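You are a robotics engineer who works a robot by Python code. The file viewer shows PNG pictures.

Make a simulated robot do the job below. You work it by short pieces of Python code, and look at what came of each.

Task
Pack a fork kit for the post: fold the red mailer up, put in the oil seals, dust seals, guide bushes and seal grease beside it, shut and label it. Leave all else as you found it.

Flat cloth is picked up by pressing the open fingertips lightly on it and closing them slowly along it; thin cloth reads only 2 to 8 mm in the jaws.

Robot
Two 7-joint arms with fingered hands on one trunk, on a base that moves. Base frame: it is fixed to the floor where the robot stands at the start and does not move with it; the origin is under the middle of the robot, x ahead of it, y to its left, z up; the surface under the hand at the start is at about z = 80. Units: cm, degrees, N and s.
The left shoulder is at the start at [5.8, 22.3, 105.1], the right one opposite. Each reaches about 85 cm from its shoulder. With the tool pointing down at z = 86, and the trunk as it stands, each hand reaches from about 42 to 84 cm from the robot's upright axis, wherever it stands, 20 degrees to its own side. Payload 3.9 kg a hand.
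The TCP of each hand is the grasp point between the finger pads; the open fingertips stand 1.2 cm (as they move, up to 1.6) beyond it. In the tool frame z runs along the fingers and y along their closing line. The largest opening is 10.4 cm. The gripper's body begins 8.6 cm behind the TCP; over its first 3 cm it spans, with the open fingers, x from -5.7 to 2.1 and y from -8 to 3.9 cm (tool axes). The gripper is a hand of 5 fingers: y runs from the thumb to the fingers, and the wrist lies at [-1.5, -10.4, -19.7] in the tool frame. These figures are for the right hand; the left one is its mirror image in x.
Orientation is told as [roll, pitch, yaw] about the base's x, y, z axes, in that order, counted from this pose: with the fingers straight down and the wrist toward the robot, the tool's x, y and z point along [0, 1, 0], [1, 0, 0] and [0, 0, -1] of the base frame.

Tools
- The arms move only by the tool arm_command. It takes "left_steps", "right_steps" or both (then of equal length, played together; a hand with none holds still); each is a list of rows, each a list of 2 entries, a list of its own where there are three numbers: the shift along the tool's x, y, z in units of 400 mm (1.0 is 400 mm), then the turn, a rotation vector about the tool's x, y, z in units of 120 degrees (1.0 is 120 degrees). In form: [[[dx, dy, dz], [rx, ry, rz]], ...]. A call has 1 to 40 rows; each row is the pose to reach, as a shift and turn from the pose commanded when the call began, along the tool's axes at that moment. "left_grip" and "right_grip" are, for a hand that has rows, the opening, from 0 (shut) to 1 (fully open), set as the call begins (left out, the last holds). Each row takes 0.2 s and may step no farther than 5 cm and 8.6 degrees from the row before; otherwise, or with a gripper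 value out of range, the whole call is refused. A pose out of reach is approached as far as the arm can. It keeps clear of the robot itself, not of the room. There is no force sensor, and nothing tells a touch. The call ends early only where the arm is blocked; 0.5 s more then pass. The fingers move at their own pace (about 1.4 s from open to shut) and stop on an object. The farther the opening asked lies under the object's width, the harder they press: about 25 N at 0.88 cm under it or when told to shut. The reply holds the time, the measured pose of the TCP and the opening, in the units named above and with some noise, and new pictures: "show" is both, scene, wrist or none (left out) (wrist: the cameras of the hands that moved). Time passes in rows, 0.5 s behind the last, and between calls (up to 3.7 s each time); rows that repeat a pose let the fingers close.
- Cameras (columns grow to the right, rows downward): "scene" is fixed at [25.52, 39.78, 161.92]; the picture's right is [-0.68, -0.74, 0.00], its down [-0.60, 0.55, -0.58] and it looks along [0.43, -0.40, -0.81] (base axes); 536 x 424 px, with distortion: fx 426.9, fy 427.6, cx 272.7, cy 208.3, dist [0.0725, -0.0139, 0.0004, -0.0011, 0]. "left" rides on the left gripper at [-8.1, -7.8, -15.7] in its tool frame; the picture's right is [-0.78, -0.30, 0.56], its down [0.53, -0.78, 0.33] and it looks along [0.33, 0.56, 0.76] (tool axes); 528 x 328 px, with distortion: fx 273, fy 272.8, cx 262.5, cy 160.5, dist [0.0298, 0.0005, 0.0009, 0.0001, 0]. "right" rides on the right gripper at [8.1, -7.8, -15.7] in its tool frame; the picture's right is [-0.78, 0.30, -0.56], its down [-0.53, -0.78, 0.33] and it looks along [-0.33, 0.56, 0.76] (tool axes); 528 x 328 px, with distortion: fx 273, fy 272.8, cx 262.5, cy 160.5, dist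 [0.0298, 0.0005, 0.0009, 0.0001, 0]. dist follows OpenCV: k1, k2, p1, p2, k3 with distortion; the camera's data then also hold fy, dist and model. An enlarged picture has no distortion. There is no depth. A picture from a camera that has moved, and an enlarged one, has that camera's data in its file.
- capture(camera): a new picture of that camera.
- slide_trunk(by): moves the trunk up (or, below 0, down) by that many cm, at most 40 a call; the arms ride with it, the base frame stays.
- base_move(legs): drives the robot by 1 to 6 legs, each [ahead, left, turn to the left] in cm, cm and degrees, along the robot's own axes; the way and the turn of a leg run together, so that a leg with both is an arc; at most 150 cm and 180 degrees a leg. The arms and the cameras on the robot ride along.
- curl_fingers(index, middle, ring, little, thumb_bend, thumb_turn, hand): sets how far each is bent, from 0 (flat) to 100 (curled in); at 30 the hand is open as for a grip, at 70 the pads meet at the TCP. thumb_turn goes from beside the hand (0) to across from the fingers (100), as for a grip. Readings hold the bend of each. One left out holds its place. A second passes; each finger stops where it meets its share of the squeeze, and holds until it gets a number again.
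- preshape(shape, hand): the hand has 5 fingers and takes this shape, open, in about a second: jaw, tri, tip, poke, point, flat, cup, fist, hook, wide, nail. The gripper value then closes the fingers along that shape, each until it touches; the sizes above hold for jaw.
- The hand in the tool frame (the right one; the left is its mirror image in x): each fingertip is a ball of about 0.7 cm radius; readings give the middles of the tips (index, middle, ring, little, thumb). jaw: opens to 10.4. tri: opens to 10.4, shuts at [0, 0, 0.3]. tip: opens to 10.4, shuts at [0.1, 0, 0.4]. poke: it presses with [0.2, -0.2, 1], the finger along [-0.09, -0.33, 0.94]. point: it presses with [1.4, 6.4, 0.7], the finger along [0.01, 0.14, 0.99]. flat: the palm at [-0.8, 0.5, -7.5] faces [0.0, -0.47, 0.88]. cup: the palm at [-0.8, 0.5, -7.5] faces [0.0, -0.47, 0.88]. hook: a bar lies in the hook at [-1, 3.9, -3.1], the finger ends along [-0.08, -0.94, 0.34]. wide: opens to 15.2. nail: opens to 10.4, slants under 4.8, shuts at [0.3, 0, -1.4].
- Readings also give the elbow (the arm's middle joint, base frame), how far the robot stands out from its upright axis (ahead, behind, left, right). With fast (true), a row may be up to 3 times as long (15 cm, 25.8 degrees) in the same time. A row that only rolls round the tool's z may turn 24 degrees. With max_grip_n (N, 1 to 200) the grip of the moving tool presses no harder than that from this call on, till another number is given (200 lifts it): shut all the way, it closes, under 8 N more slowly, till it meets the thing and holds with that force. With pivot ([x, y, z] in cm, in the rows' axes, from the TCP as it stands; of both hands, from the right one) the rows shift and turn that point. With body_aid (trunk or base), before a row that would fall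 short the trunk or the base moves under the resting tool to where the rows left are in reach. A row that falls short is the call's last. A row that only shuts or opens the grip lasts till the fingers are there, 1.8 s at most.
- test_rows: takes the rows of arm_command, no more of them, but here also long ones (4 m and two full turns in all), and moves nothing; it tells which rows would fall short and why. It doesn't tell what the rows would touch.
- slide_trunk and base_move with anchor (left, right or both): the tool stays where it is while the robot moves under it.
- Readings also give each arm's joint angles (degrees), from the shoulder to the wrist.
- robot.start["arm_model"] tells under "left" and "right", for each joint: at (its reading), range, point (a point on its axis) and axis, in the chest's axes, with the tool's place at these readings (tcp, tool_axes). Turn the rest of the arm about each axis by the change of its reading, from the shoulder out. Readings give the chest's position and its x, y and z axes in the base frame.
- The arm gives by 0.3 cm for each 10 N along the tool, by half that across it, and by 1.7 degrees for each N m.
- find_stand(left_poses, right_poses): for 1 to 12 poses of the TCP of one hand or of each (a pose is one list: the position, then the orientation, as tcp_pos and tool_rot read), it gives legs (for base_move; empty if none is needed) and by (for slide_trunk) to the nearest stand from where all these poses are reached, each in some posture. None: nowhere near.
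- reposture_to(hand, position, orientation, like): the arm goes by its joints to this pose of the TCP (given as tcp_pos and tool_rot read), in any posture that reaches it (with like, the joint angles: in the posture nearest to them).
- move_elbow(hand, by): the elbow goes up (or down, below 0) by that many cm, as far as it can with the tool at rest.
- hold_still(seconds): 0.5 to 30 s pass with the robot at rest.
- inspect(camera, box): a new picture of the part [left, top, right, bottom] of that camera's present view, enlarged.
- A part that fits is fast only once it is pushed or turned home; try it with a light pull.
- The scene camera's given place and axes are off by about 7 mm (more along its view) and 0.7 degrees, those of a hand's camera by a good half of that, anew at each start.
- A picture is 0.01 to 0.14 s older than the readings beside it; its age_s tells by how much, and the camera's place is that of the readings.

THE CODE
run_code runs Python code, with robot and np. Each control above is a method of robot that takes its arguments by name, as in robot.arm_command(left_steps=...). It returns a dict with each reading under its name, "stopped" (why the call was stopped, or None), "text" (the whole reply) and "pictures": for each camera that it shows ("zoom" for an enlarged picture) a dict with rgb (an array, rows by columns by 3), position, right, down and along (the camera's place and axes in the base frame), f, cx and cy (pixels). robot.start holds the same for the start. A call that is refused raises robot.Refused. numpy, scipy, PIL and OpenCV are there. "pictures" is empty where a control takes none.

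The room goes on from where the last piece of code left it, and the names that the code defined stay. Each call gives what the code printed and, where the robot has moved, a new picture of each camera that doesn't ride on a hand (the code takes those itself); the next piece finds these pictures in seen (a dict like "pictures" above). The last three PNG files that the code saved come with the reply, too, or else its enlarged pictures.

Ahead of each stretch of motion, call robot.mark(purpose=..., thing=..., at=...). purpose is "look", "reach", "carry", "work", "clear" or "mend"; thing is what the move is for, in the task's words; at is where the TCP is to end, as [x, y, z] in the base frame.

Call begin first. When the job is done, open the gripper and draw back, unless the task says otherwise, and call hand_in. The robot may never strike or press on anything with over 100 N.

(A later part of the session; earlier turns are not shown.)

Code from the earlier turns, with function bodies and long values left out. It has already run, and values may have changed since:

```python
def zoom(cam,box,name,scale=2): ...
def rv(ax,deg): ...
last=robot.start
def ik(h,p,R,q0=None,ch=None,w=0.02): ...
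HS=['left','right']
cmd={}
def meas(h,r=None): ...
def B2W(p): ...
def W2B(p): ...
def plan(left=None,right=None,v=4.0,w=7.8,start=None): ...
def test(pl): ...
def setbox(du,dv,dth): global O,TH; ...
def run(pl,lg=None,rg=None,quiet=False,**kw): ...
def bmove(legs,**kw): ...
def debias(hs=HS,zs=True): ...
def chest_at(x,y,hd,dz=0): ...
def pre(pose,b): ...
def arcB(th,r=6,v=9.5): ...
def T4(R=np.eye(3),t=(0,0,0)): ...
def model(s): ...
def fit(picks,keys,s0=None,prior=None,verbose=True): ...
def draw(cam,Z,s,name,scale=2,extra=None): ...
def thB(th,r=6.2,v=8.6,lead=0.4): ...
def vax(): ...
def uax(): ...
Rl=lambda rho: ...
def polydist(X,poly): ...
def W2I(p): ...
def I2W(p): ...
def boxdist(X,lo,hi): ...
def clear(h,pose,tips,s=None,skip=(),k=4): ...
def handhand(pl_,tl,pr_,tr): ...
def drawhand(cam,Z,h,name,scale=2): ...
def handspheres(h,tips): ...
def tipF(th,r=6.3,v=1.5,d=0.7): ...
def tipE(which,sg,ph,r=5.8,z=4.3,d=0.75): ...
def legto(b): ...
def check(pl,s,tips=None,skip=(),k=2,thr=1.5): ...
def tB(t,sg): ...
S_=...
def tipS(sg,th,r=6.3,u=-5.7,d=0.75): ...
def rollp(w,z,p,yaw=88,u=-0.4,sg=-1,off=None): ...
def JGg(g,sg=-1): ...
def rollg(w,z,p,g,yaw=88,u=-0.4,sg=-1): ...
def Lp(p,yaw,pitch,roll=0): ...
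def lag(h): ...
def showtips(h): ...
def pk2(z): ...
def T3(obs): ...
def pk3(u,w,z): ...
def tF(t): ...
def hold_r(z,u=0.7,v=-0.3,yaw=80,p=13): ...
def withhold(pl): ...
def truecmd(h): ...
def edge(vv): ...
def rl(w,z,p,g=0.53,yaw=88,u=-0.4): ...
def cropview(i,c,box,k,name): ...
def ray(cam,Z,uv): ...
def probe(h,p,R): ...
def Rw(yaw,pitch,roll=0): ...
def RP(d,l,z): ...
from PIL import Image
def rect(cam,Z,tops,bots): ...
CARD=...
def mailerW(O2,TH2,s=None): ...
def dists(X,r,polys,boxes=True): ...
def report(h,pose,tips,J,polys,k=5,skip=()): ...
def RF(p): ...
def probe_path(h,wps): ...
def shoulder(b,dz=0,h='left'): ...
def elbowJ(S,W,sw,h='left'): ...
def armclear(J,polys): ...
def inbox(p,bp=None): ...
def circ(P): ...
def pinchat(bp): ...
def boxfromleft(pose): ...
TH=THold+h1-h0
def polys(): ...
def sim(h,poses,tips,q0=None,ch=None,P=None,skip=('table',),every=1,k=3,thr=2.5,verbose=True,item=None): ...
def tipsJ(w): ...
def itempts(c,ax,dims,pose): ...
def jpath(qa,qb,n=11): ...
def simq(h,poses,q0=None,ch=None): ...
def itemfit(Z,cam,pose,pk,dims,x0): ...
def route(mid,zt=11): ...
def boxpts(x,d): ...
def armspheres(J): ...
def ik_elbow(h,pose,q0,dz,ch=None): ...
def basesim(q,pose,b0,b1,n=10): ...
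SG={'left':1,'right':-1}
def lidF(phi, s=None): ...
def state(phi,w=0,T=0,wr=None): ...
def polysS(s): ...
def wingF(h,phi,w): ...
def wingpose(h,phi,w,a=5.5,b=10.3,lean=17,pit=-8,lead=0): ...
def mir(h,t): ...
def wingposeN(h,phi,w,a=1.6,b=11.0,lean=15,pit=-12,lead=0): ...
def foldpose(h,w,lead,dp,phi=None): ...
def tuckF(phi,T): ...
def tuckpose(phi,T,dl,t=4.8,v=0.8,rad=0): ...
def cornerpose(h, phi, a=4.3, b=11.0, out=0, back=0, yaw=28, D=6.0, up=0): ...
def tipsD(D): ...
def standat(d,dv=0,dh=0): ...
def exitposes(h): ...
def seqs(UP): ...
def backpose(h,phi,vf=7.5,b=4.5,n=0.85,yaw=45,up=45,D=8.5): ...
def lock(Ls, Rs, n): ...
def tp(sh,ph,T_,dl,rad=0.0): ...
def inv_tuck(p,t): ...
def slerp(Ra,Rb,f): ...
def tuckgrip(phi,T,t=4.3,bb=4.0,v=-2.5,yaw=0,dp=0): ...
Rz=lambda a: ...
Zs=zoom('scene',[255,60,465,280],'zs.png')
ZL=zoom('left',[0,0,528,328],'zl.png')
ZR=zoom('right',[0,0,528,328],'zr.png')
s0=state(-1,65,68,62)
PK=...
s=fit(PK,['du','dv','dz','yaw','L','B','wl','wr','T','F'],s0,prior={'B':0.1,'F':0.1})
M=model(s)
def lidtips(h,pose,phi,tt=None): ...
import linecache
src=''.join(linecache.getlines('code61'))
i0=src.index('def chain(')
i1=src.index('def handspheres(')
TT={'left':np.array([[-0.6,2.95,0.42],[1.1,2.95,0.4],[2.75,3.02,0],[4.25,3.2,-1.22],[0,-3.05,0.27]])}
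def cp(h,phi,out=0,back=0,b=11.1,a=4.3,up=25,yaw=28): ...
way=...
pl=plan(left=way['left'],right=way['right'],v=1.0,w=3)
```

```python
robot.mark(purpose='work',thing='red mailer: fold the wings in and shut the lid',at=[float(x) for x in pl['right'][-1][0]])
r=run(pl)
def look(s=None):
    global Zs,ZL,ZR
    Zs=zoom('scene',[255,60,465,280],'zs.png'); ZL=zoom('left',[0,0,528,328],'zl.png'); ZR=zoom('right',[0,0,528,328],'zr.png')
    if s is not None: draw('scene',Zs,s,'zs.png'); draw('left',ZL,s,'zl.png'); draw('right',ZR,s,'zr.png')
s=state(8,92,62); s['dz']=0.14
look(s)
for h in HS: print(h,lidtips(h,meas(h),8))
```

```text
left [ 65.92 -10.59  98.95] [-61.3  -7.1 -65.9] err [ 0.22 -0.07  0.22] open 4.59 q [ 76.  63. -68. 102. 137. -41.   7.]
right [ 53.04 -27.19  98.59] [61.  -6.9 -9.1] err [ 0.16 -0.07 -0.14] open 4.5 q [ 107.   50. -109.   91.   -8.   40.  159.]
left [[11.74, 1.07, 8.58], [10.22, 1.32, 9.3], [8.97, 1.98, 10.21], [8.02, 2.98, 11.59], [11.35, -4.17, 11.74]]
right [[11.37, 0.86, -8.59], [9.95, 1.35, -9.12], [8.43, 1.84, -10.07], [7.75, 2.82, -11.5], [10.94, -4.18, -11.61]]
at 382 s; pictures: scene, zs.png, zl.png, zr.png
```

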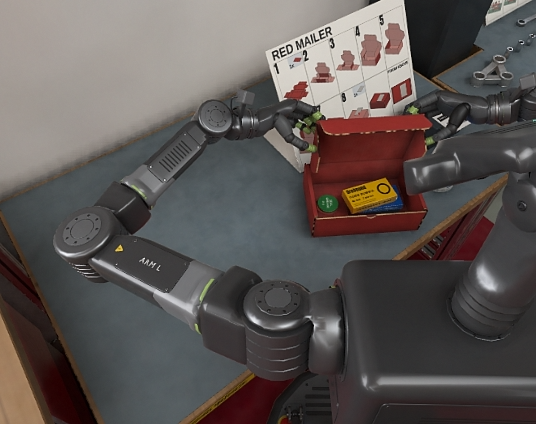

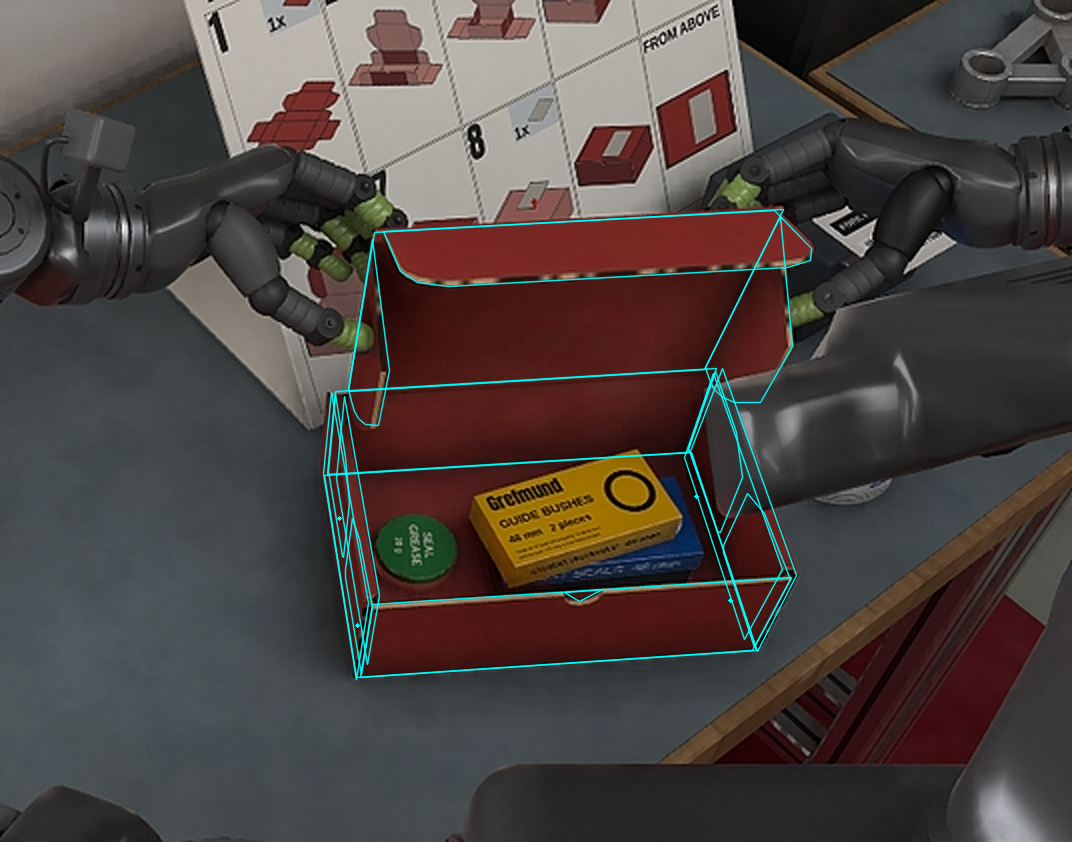

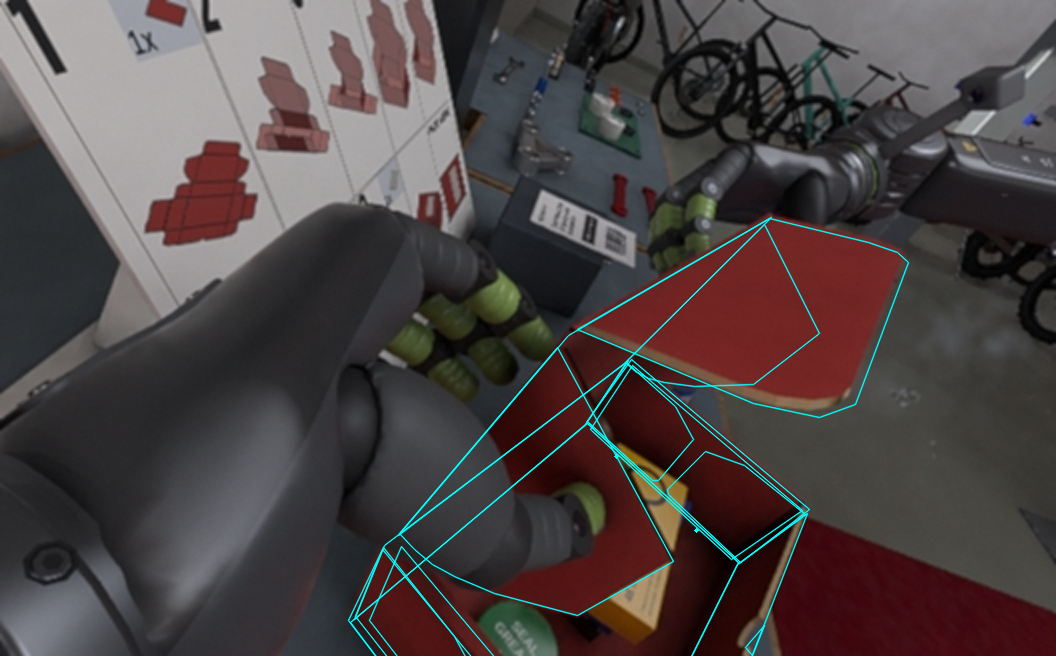

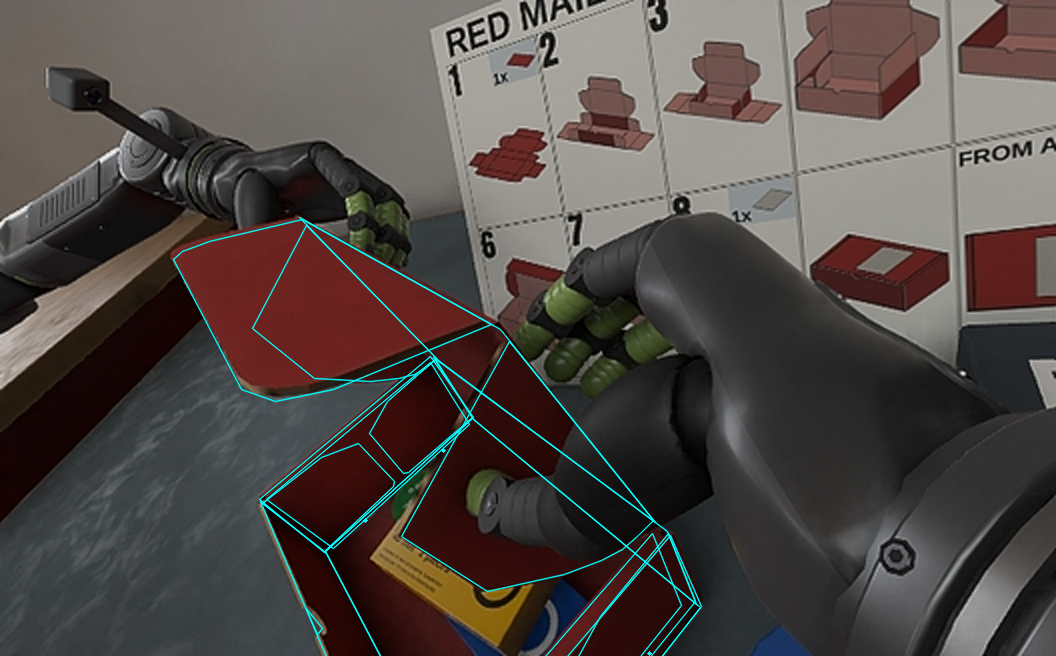

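```python
way={h:[cp(h,ph,out=-0.17,b=11.1-0.2*(ph-8)/26) for ph in (14,20,27,34)] for h in HS}
pl=plan(left=way['left'],right=way['right'],v=1.0,w=3.5)
print(len(pl['left']),test(pl)['text'][:22])
robot.mark(purpose='work',thing='red mailer: shut the lid, wings inside',at=[float(x) for x in pl['right'][-1][0]])
r=run(pl)
s=state(34,92,62); s['dz']=0.14
look(s)
for h in HS: print(h,lidtips(h,meas(h),34))
```

```text
every row is in reach
left fingertips at the last pose, as now bent (base frame): [[62.5, -10.6, 97.9], [63.8, -10.7, 96.8], [65.2, -10.7, 96.0], [67.2, -10.4, 95.8], [61.2, -5.6, 94.5]]
right fingertips at the last pose, as now bent (base frame): [[52.0, -24.0, 97.5], [52.6, -25.2, 96.5], [53.0, -26.7, 95.6], [53.1, -28.6, 95.5], [47.0, -24.1, 94.3]]
8 every row is in reach

left [62.19 -7.94 96.32] [-47.5 -29.7 -70.2] err [-0.05 -0.06  0.19] open 4.6 q [ 62.  72. -60. 118. 142. -24. -25.]
right [ 49.43 -24.56  95.95] [ 47.5 -29.4  -5.2] err [-0.01 -0.12 -0.18] open 4.6 q [ 94.  61. -97. 108. -10.  26. 131.]
left [[11.44, 0.97, 8.45], [10.0, 1.18, 9.12], [8.74, 1.85, 10.03], [7.8, 2.84, 11.42], [11.12, -4.31, 11.55]]
right [[11.11, 0.74, -8.64], [9.73, 1.16, -9.26], [8.2, 1.63, -10.22], [7.52, 2.6, -11.65], [10.74, -4.34, -11.79]]
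at 384 s; pictures: scene, zs.png, zl.png, zr.png
```

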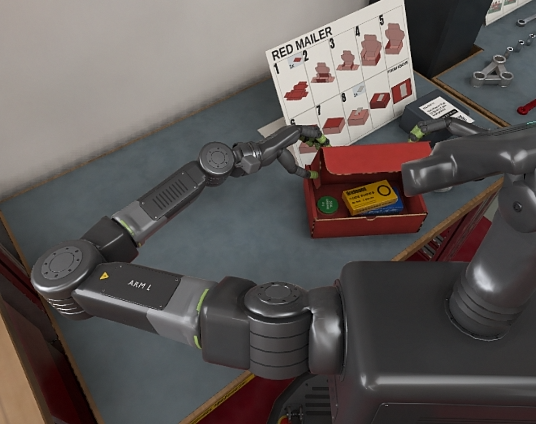

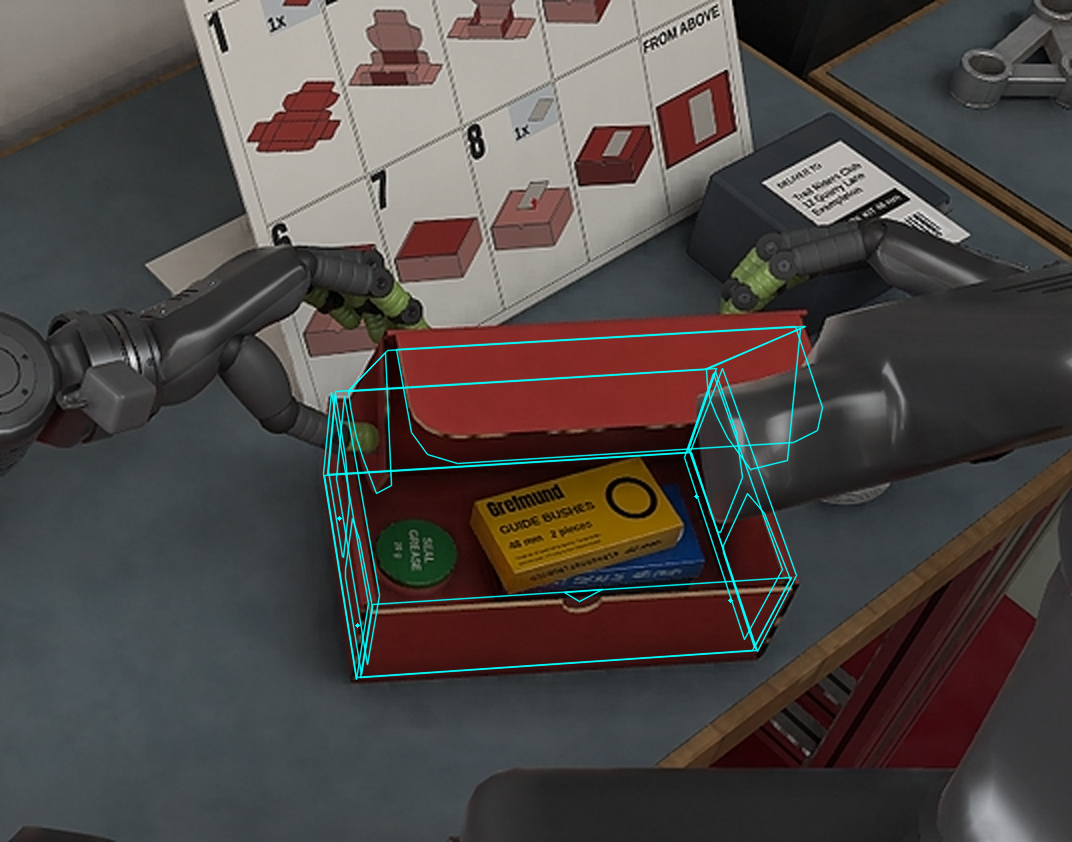

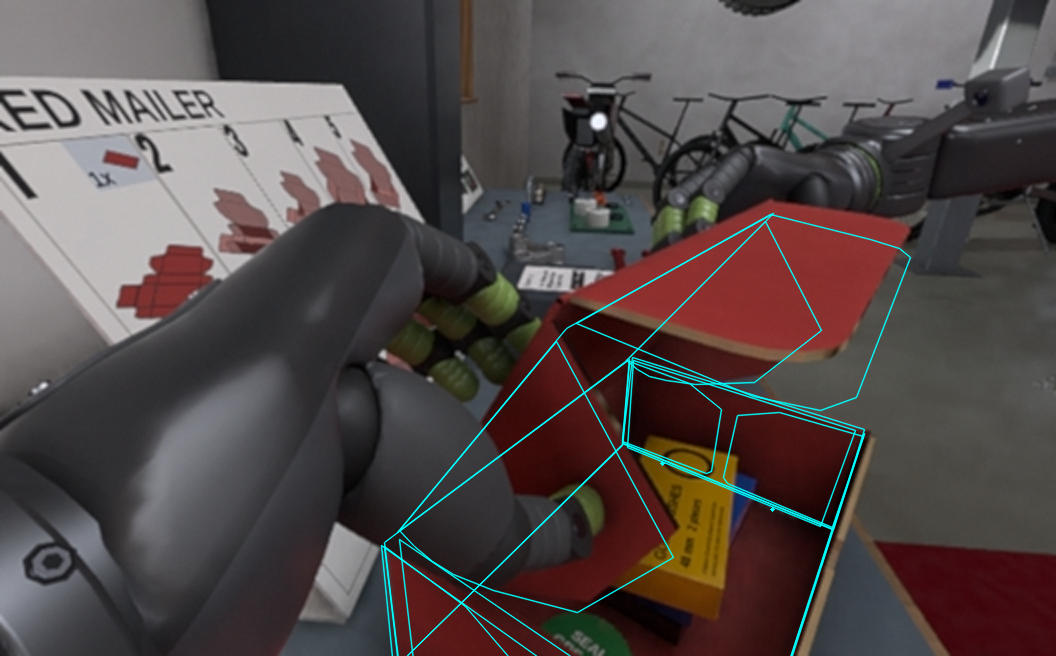

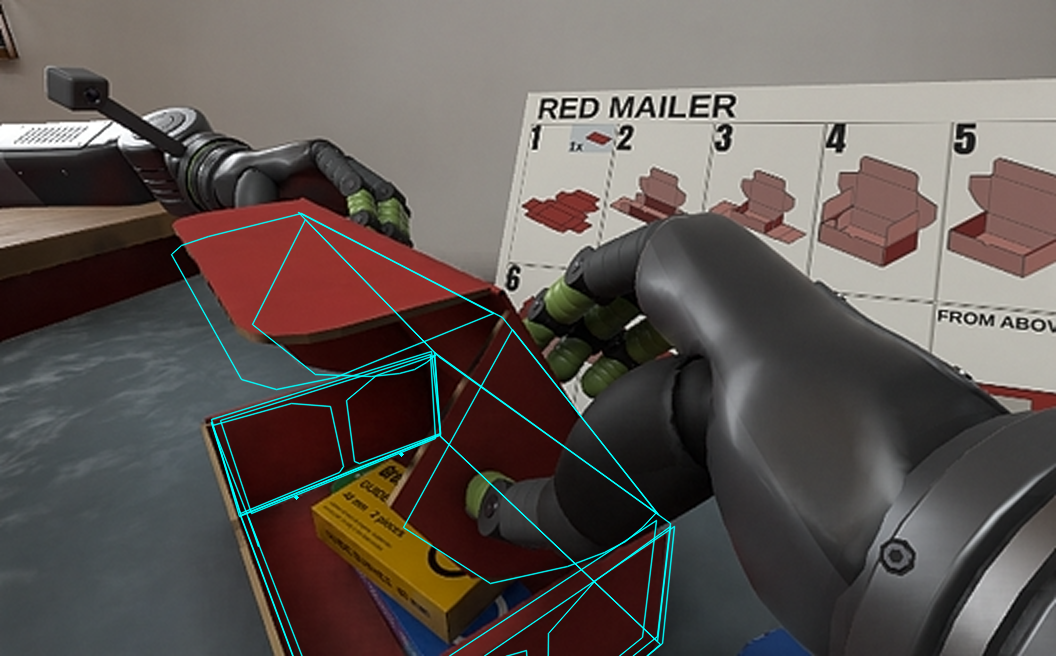

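```python
PK=[('scene',Zs,{('F',1):(353,682),('F',2):(371,611),('F',3):(797,585),('F',0):(762,657),('notch',1):(583,612),('L',2):(387,331),('L',3):(806,312),('T',4):(447,435)}),
    ('left',ZL,{('L',2):(563,297),('L',3):(772,200),('wl',6):(678,530),('F',3):(873,436)}),
    ('right',ZR,{('L',3):(497,288),('L',2):(304,199),('wr',6):(393,505),('F',2):(207,423)})]
s0=state(30,92,60); s0['dz']=0.14
s=fit(PK,['du','dv','dz','yaw','tilt','L','B','wl','wr','T'],s0,prior={'B':0.1,'F':0.1})
draw('scene',Zs,s,'zs.png'); draw('left',ZL,s,'zl.png'); draw('right',ZR,s,'zr.png')
M=model(s); print([W2B(x).round(2).tolist() for x in M['L']]); print([W2B(x).round(2).tolist() for x in M['base']])
Z2=zoom('scene',[312,145,352,195],'z2.png')
draw('left',ZL,s,'zl.png'); draw('right',ZR,s,'zr.png')
```

```text
{'du': -0.42, 'dv': 0.01, 'dz': 0.28, 'yaw': -0.7, 'tilt': 0.6, 'L': 30.04, 'B': 89.24, 'wl': 91.75, 'wr': 90.77, 'T': 60.1} rms 0.167 max 0.54
[[7.15, -11.09, 8.2], [7.41, 10.91, 8.2], [0.02, 11.0, 21.07], [-0.25, -11.0, 21.07]]
[[-8.25, -11.9, 0.32], [-7.95, 12.1, 0.32], [7.4, 11.91, 0.48], [7.11, -12.09, 0.48]]
at 384 s; pictures: z2.png, zl.png, zr.png
```

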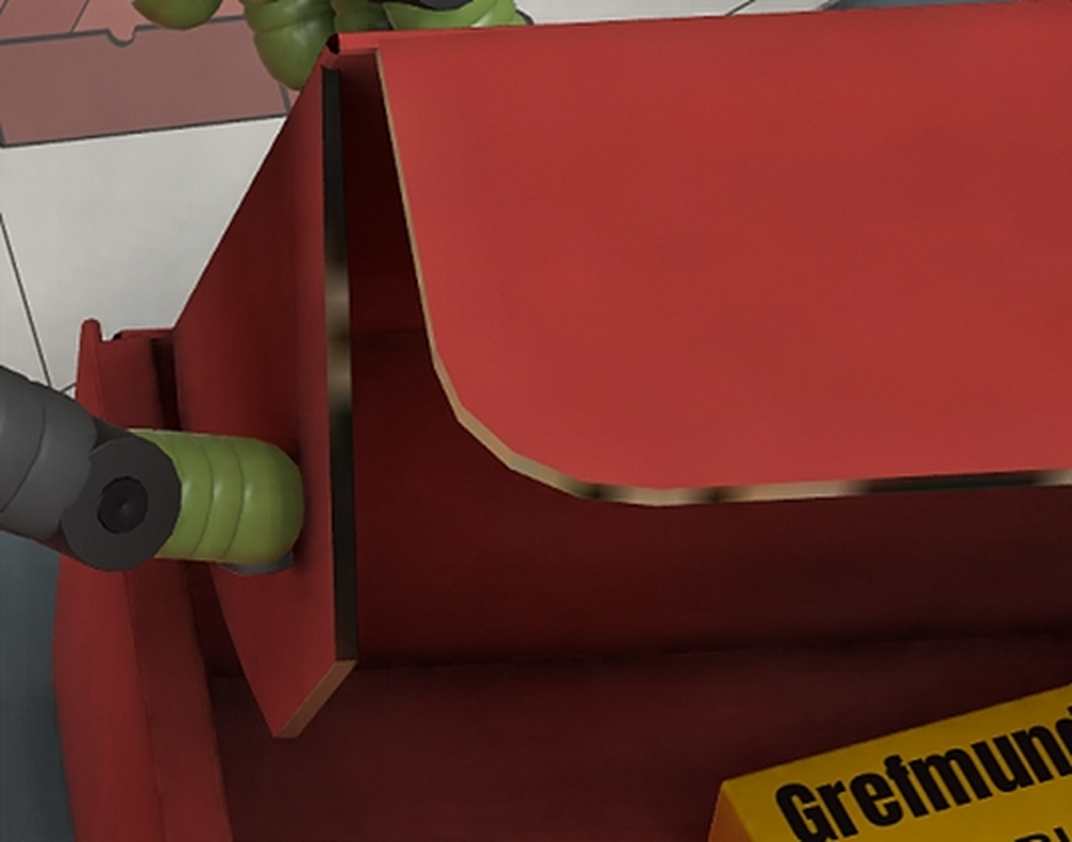

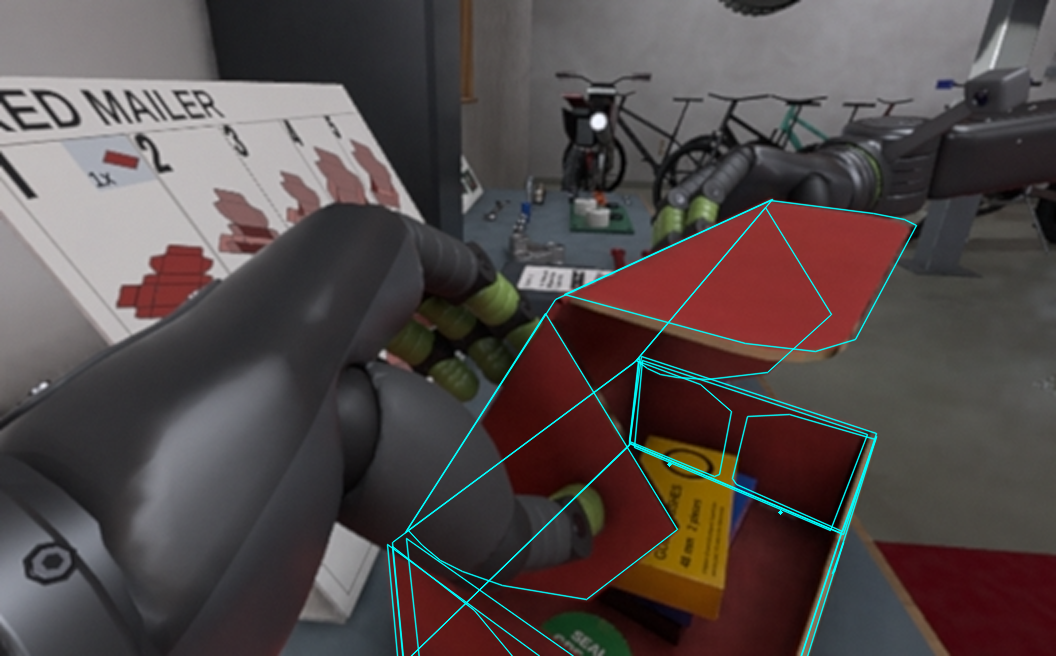

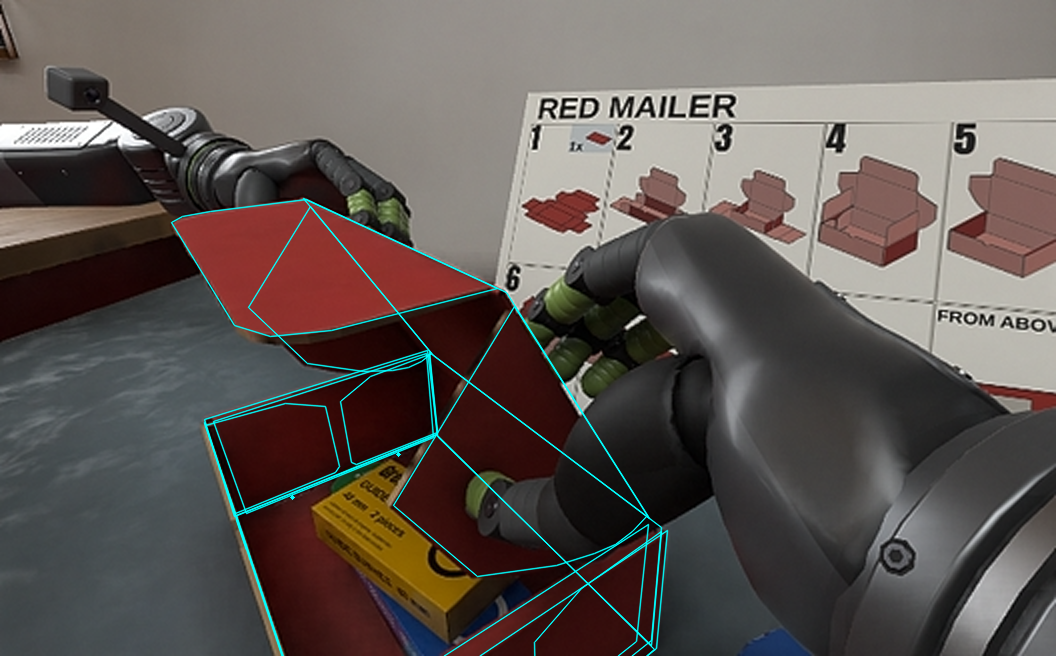

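```python
setbox(-0.45,0.0,-0.7); S_['B']=89.2; S_['dz']=0.14
def lidF(phi,s=None):
    s=s or S_; Bq=np.radians(s['B']); o=B2W([7.68+7.72*np.cos(Bq),0,0.26+7.72*np.sin(Bq)]); Q=rv([0,0,1],TH); f=np.radians(phi)
    return o,Q@[-np.sin(f),0,np.cos(f)],Q@[np.cos(f),0,np.sin(f)],Q@[0,1.,0]
for h in HS: print(h,'cmd',lidtips(h,cmd[h],30.5,TT[h]),'\n  meas',lidtips(h,meas(h),30.5))
def ip(h,phi,b,n,v,yaw,up,dphi=0):
    R=cornerpose(h,phi+dphi,yaw=yaw,up=up)[1]; o,eb,en,ev=lidF(phi)
    return (o+b*eb+n*en+v*ev-R@TT[h][0],R)
for yaw,up in ((28,25),(45,18),(58,15),(58,25)):
    print(yaw,up,lidtips('left',ip('left',52,11.2,0.8,8.5,yaw,up),52,TT['left']))
```

```text
box [ 55.1  -15.58  80.  ] -38.39241340252322
left cmd [[11.06, 0.43, 8.55], [9.56, 0.86, 9.22], [8.28, 1.49, 10.13], [7.5, 2.5, 11.6], [10.29, -4.68, 11.66]] 
  meas [[11.13, 0.58, 8.48], [9.71, 0.87, 9.17], [8.5, 1.6, 10.09], [7.63, 2.63, 11.5], [10.51, -4.71, 11.53]]
right cmd [[10.96, 0.61, -8.49], [9.45, 1.05, -9.12], [8.15, 1.7, -10.01], [7.36, 2.74, -11.45], [10.15, -4.44, -11.7]] 
  meas [[10.68, 0.55, -8.61], [9.32, 1.06, -9.22], [7.83, 1.63, -10.15], [7.19, 2.66, -11.57], [9.98, -4.47, -11.81]]
28 25 [[11.2, 0.8, 8.5], [9.67, 1.15, 9.15], [8.34, 1.71, 10.05], [7.5, 2.68, 11.5], [10.72, -4.31, 11.66]]
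45 18 [[11.2, 0.8, 8.5], [9.59, 1.18, 8.88], [8.14, 1.86, 9.46], [7.09, 3.14, 10.49], [10.68, -3.21, 12.97]]
58 15 [[11.2, 0.8, 8.5], [9.56, 1.19, 8.74], [8.07, 1.92, 9.12], [6.94, 3.34, 9.79], [10.66, -2.12, 13.75]]
58 25 [[11.2, 0.8, 8.5], [9.67, 1.42, 8.89], [8.34, 2.36, 9.39], [7.5, 3.93, 10.16], [10.72, -2.05, 13.79]]
at 384 s; pictures: none, as the robot has not moved
```

```python
c0={h:np.array(lidtips(h,cmd[h],30.5,TT[h])[0]) for h in HS}
def ipw(h,ph,db,yaw,up,dn=0,dv=0):
    b,n_,v=c0[h]; return ip(h,ph,b+db,n_+dn,v+dv,yaw,up,dphi=3.5*max(0,(45-ph)/14.5))
wayA={h:[ipw(h,36,-0.15,28,25),ipw(h,41,-0.25,28,25),ipw(h,46,-0.3,34,23),ipw(h,52,-0.3,48,18)] for h in HS}
for h in HS:
    for w_,ph in zip(wayA[h],(36,41,46,52)): print(h,ph,lidtips(h,w_,ph,TT[h])[4])
plA=plan(left=wayA['left'],right=wayA['right'],v=0.9,w=4.5); print(len(plA['left']),test(plA)['text'][:22])
q={}
for h in HS: q[h]=sim(h,plA[h],TT[h],P=dict(CARD),thr=4,skip=())
print('left on')
for ph in (60,70,80,91):
    po=ipw('left',ph,-0.3,55,15); qq,e,J=ik('left',*po,q['left']); q['left']=qq
    print(ph,e.round(1),qq.round(0),J[3].round(0),report('left',po,TT['left'],J,polysS(state(ph,89,85)),5))
```

```text
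left 36 [10.24, -4.66, 11.71]
left 41 [10.24, -4.68, 11.71]
left 46 [10.27, -4.34, 12.21]
left 52 [10.24, -3.34, 13.23]
right 36 [10.14, -4.48, -11.65]
right 41 [10.14, -4.5, -11.65]
right 46 [10.17, -4.16, -12.15]
right 52 [10.14, -3.16, -13.17]
every row is in reach
left fingertips at the last pose, as now bent (base frame): [[60.2, -8.8, 95.1], [61.6, -9.3, 94.4], [63.1, -9.9, 94.1], [65.0, -10.2, 94.4], [61.5, -3.8, 91.7]]
right fingertips at the last pose, as now bent (base frame): [[49.7, -22.2, 94.9], [50.7, -23.4, 94.2], [51.6, -24.8, 93.8], [52.2, -26.5, 94.2], [45.3, -24.6, 91.5]]
8 every row is in reach

0 [62.  -7.7 95.8] e0.0 [59, 72, -58, 118, 144, -24, -29] elb [ 67.  42. 101.] {}
4 [61.1 -6.5 93.7] e0.0 [55, 70, -53, 115, 144, -35, -43] elb [ 67.  41. 100.] {}
7 [61.2 -6.2 93.5] e0.0 [61, 66, -56, 110, 139, -47, -41] elb [ 68.  39. 100.] {}
0 [ 49.2 -24.2  95.8] e0.0 [92, 62, -95, 110, -10, 25, 129] elb [  3. -39. 106.] {}
4 [ 47.8 -23.6  93.8] e0.0 [90, 61, -93, 107, -14, 33, 119] elb [  3. -39. 105.] {}
7 [ 47.6 -23.7  93.5] e0.0 [94, 57, -95, 102, -19, 43, 121] elb [  5. -40. 106.] {}
left on
60 0.0 [ 64.  65. -57. 109. 135. -51. -45.] [ 68.  38. 100.] {'m_L:index3': -0.4, 'm_wl:middle3': 1.5, 'm_sl:thumb3': 2.2, 'm_il:thumb3': 2.5, 'm_eFl:thumb3': 2.8}
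70 0.0 [ 59.  68. -55. 114. 133. -45. -54.] [ 67.  40. 100.] {'m_L:index3': -0.4, 'm_sl:thumb3': 0.9, 'm_eFl:thumb3': 1.4, 'm_wl:middle3': 1.5, 'm_il:thumb3': 1.5}
80 0.0 [ 53.  70. -53. 118. 133. -38. -66.] [ 67.  41. 100.] {'m_L:index3': -0.4, 'm_sl:thumb3': 0.7, 'm_eFl:thumb3': 0.9, 'm_il:thumb3': 1.4, 'm_wl:middle3': 1.5}
91 0.0 [ 45.  71. -50. 120. 133. -32. -81.] [66. 43. 99.] {'m_L:index3': -0.4, 'm_sl:thumb3': 0.7, 'm_eFl:thumb3': 0.9, 'm_il:thumb3': 1.4, 'm_wl:middle3': 1.5}
at 384 s; pictures: scene
```

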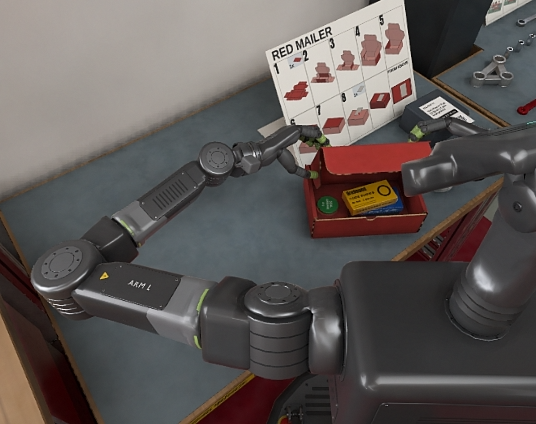

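```python
def bright(name,g=0.55):
    a=np.asarray(Image.open(name)).astype(float)/255; Image.fromarray((a**g*255).astype('uint8')).save(name)
Z2=zoom('left',[290,150,410,230],'z2.png'); bright('z2.png',0.5)
Z3=zoom('right',[220,240,360,328],'z3.png'); bright('z3.png',0.5)
```

```text
at 384 s; pictures: z2.png, z3.png
```

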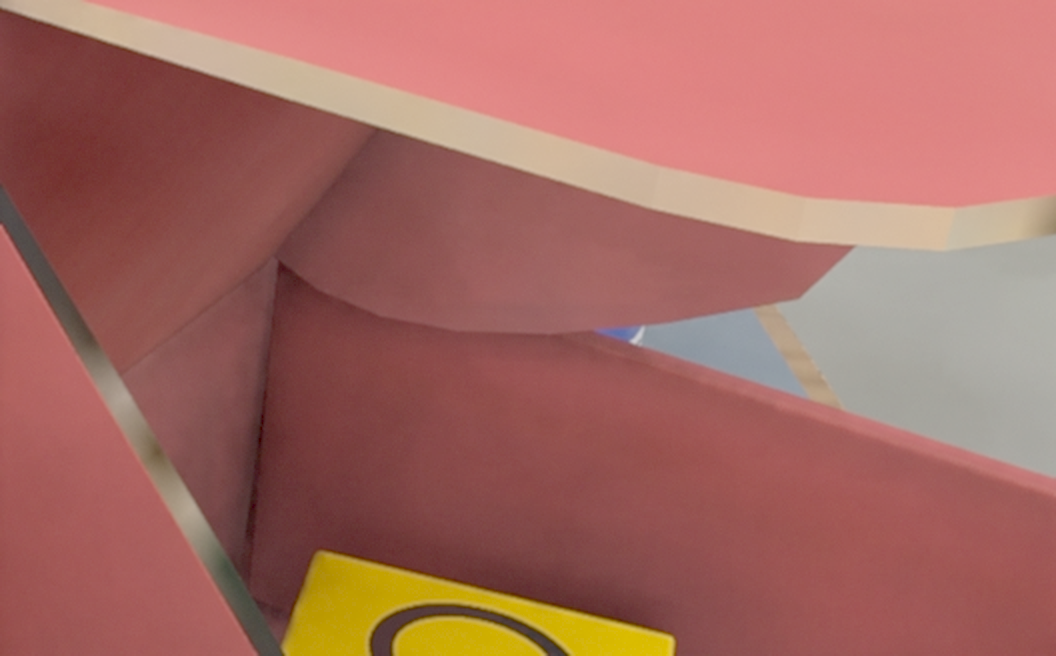

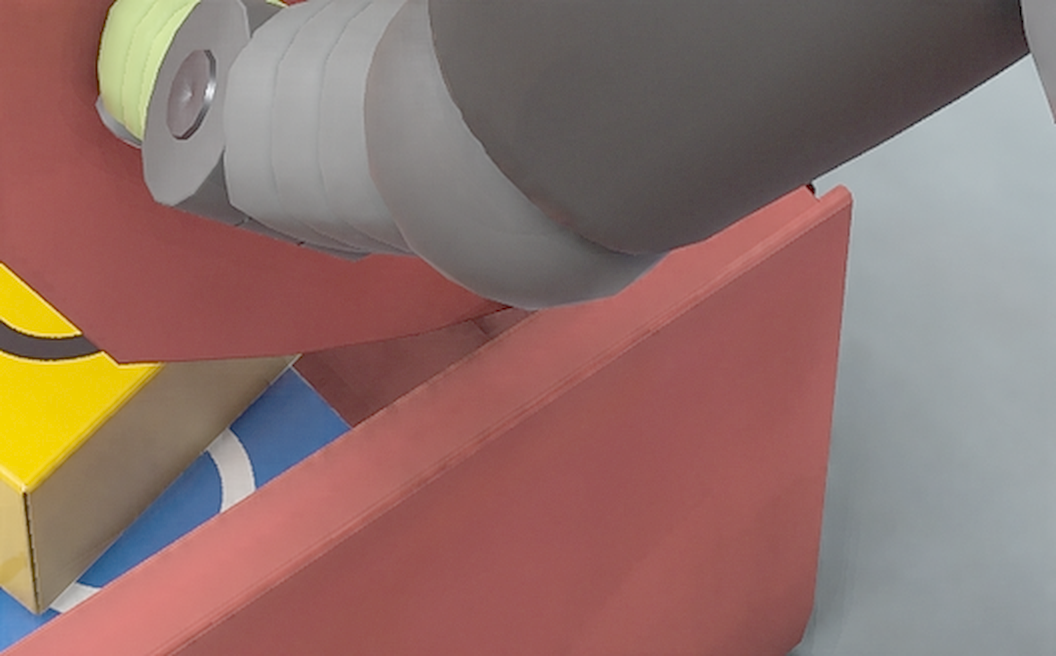

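```python
robot.mark(purpose='work',thing='red mailer: shut the lid, wings inside',at=[float(x) for x in plA['right'][-1][0]])
r=run(plA)
s=state(52,89,60)
look(s)
for h in HS: print(h,lidtips(h,meas(h),52))
```

```text
left [61.17 -6.28 93.53] [-28.5 -32.1 -99.1] err [-0.04 -0.06  0.07] open 4.47 q [ 59.  66. -52. 110. 137. -47. -40.]
right [ 47.69 -23.95  93.38] [ 28.5 -31.5  22.4] err [ 0.12 -0.21 -0.16] open 4.49 q [ 94.  57. -96. 102. -19.  43. 121.]
left [[10.82, 0.46, 8.56], [9.18, 0.84, 8.91], [7.8, 1.65, 9.44], [6.66, 2.96, 10.32], [10.22, -3.25, 13.02]]
right [[10.24, 0.63, -8.61], [8.83, 1.07, -8.92], [7.19, 1.69, -9.52], [6.3, 3.03, -10.47], [9.86, -3.16, -13.14]]
at 386 s; pictures: scene, zs.png, zl.png, zr.png
```

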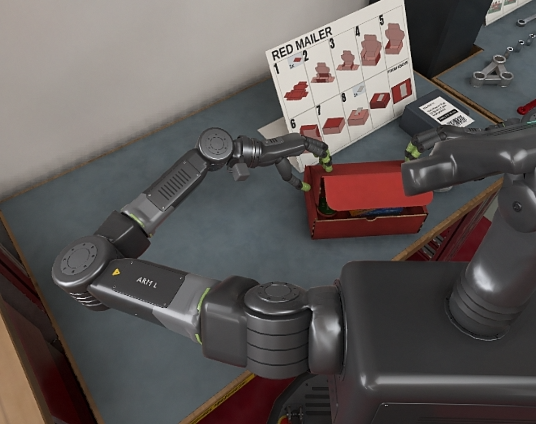

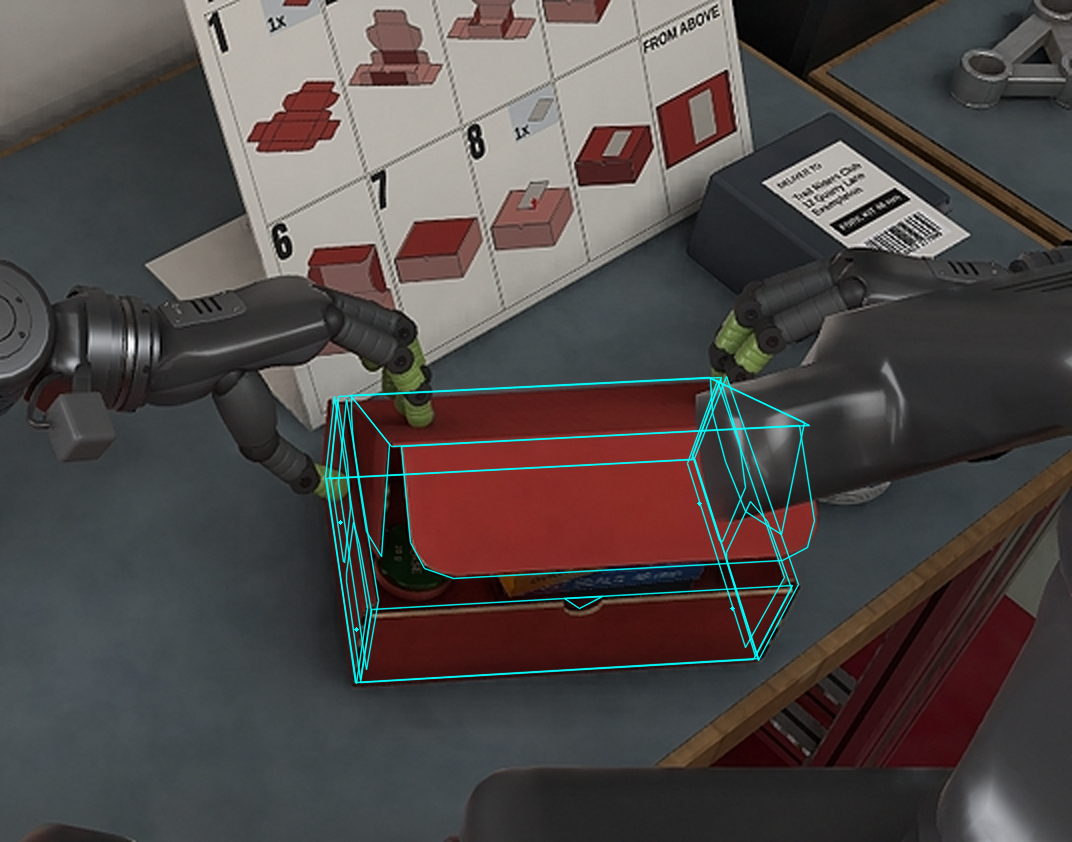

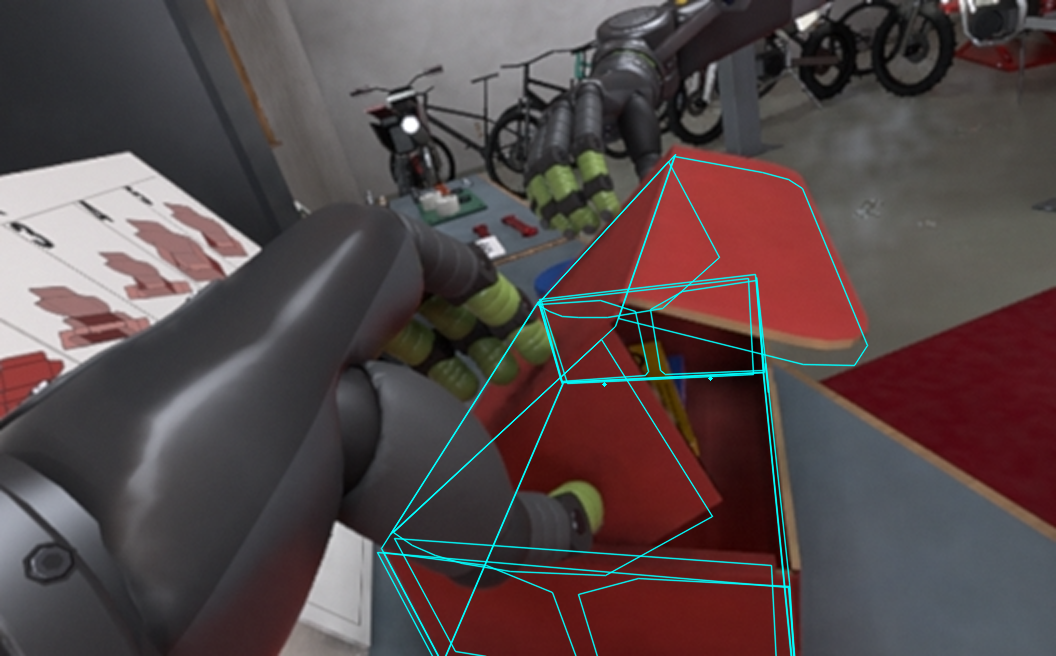

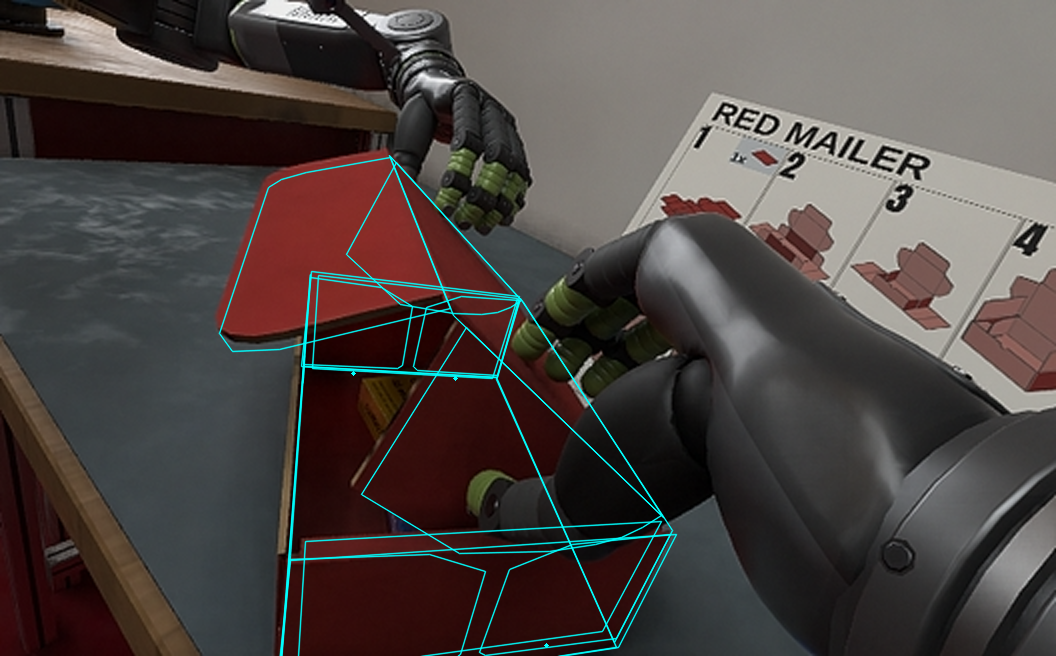

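```python
PK=[('scene',Zs,{('F',1):(353,685),('F',2):(370,615),('F',3):(795,589),('F',0):(760,660),('notch',1):(582,613),('L',2):(391,446),('T',4):(453,577)}),
    ('left',ZL,{('L',2):(617,305),('L',3):(672,147),('wl',6):(722,499),('F',2):(795,567)}),
    ('right',ZR,{('L',3):(449,295),('L',2):(388,150),('wr',6):(352,487),('F',3):(281,549)})]
s0=state(50,88,60)
s=fit(PK,['du','dv','dz','yaw','tilt','L','B','wl','wr','T','F'],s0,prior={'B':0.1,'F':0.1,'tilt':0.1})
draw('scene',Zs,s,'zs.png'); draw('left',ZL,s,'zl.png'); draw('right',ZR,s,'zr.png')
M=model(s); print([W2B(x).round(2).tolist() for x in M['L']]); print([W2B(x).round(2).tolist() for x in M['F']]);print([W2B(x).round(2).tolist() for x in M['T']])
```

```text
{'du': -0.4, 'dv': 0.02, 'dz': 0.38, 'yaw': 0.06, 'tilt': -0.59, 'L': 51.65, 'B': 89.51, 'wl': 91.38, 'wr': 87.56, 'T': 64.41, 'F': 88.87} rms 0.135 max 0.45
[[7.43, -10.97, 8.14], [7.41, 11.03, 8.14], [-4.06, 11.02, 17.57], [-4.04, -10.98, 17.57]]
[[-8.07, -11.74, 0.58], [-8.09, 11.76, 0.58], [-8.17, 11.76, 8.3], [-8.14, -11.74, 8.3]]
[[-4.04, -10.48, 17.57], [-4.06, 10.52, 17.57], [-8.73, 10.51, 15.39], [-10.0, 9.91, 14.8], [-10.54, 8.51, 14.55], [-10.52, -8.49, 14.55], [-9.98, -9.89, 14.8], [-8.71, -10.49, 15.39]]
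at 386 s; pictures: zs.png, zl.png, zr.png
```

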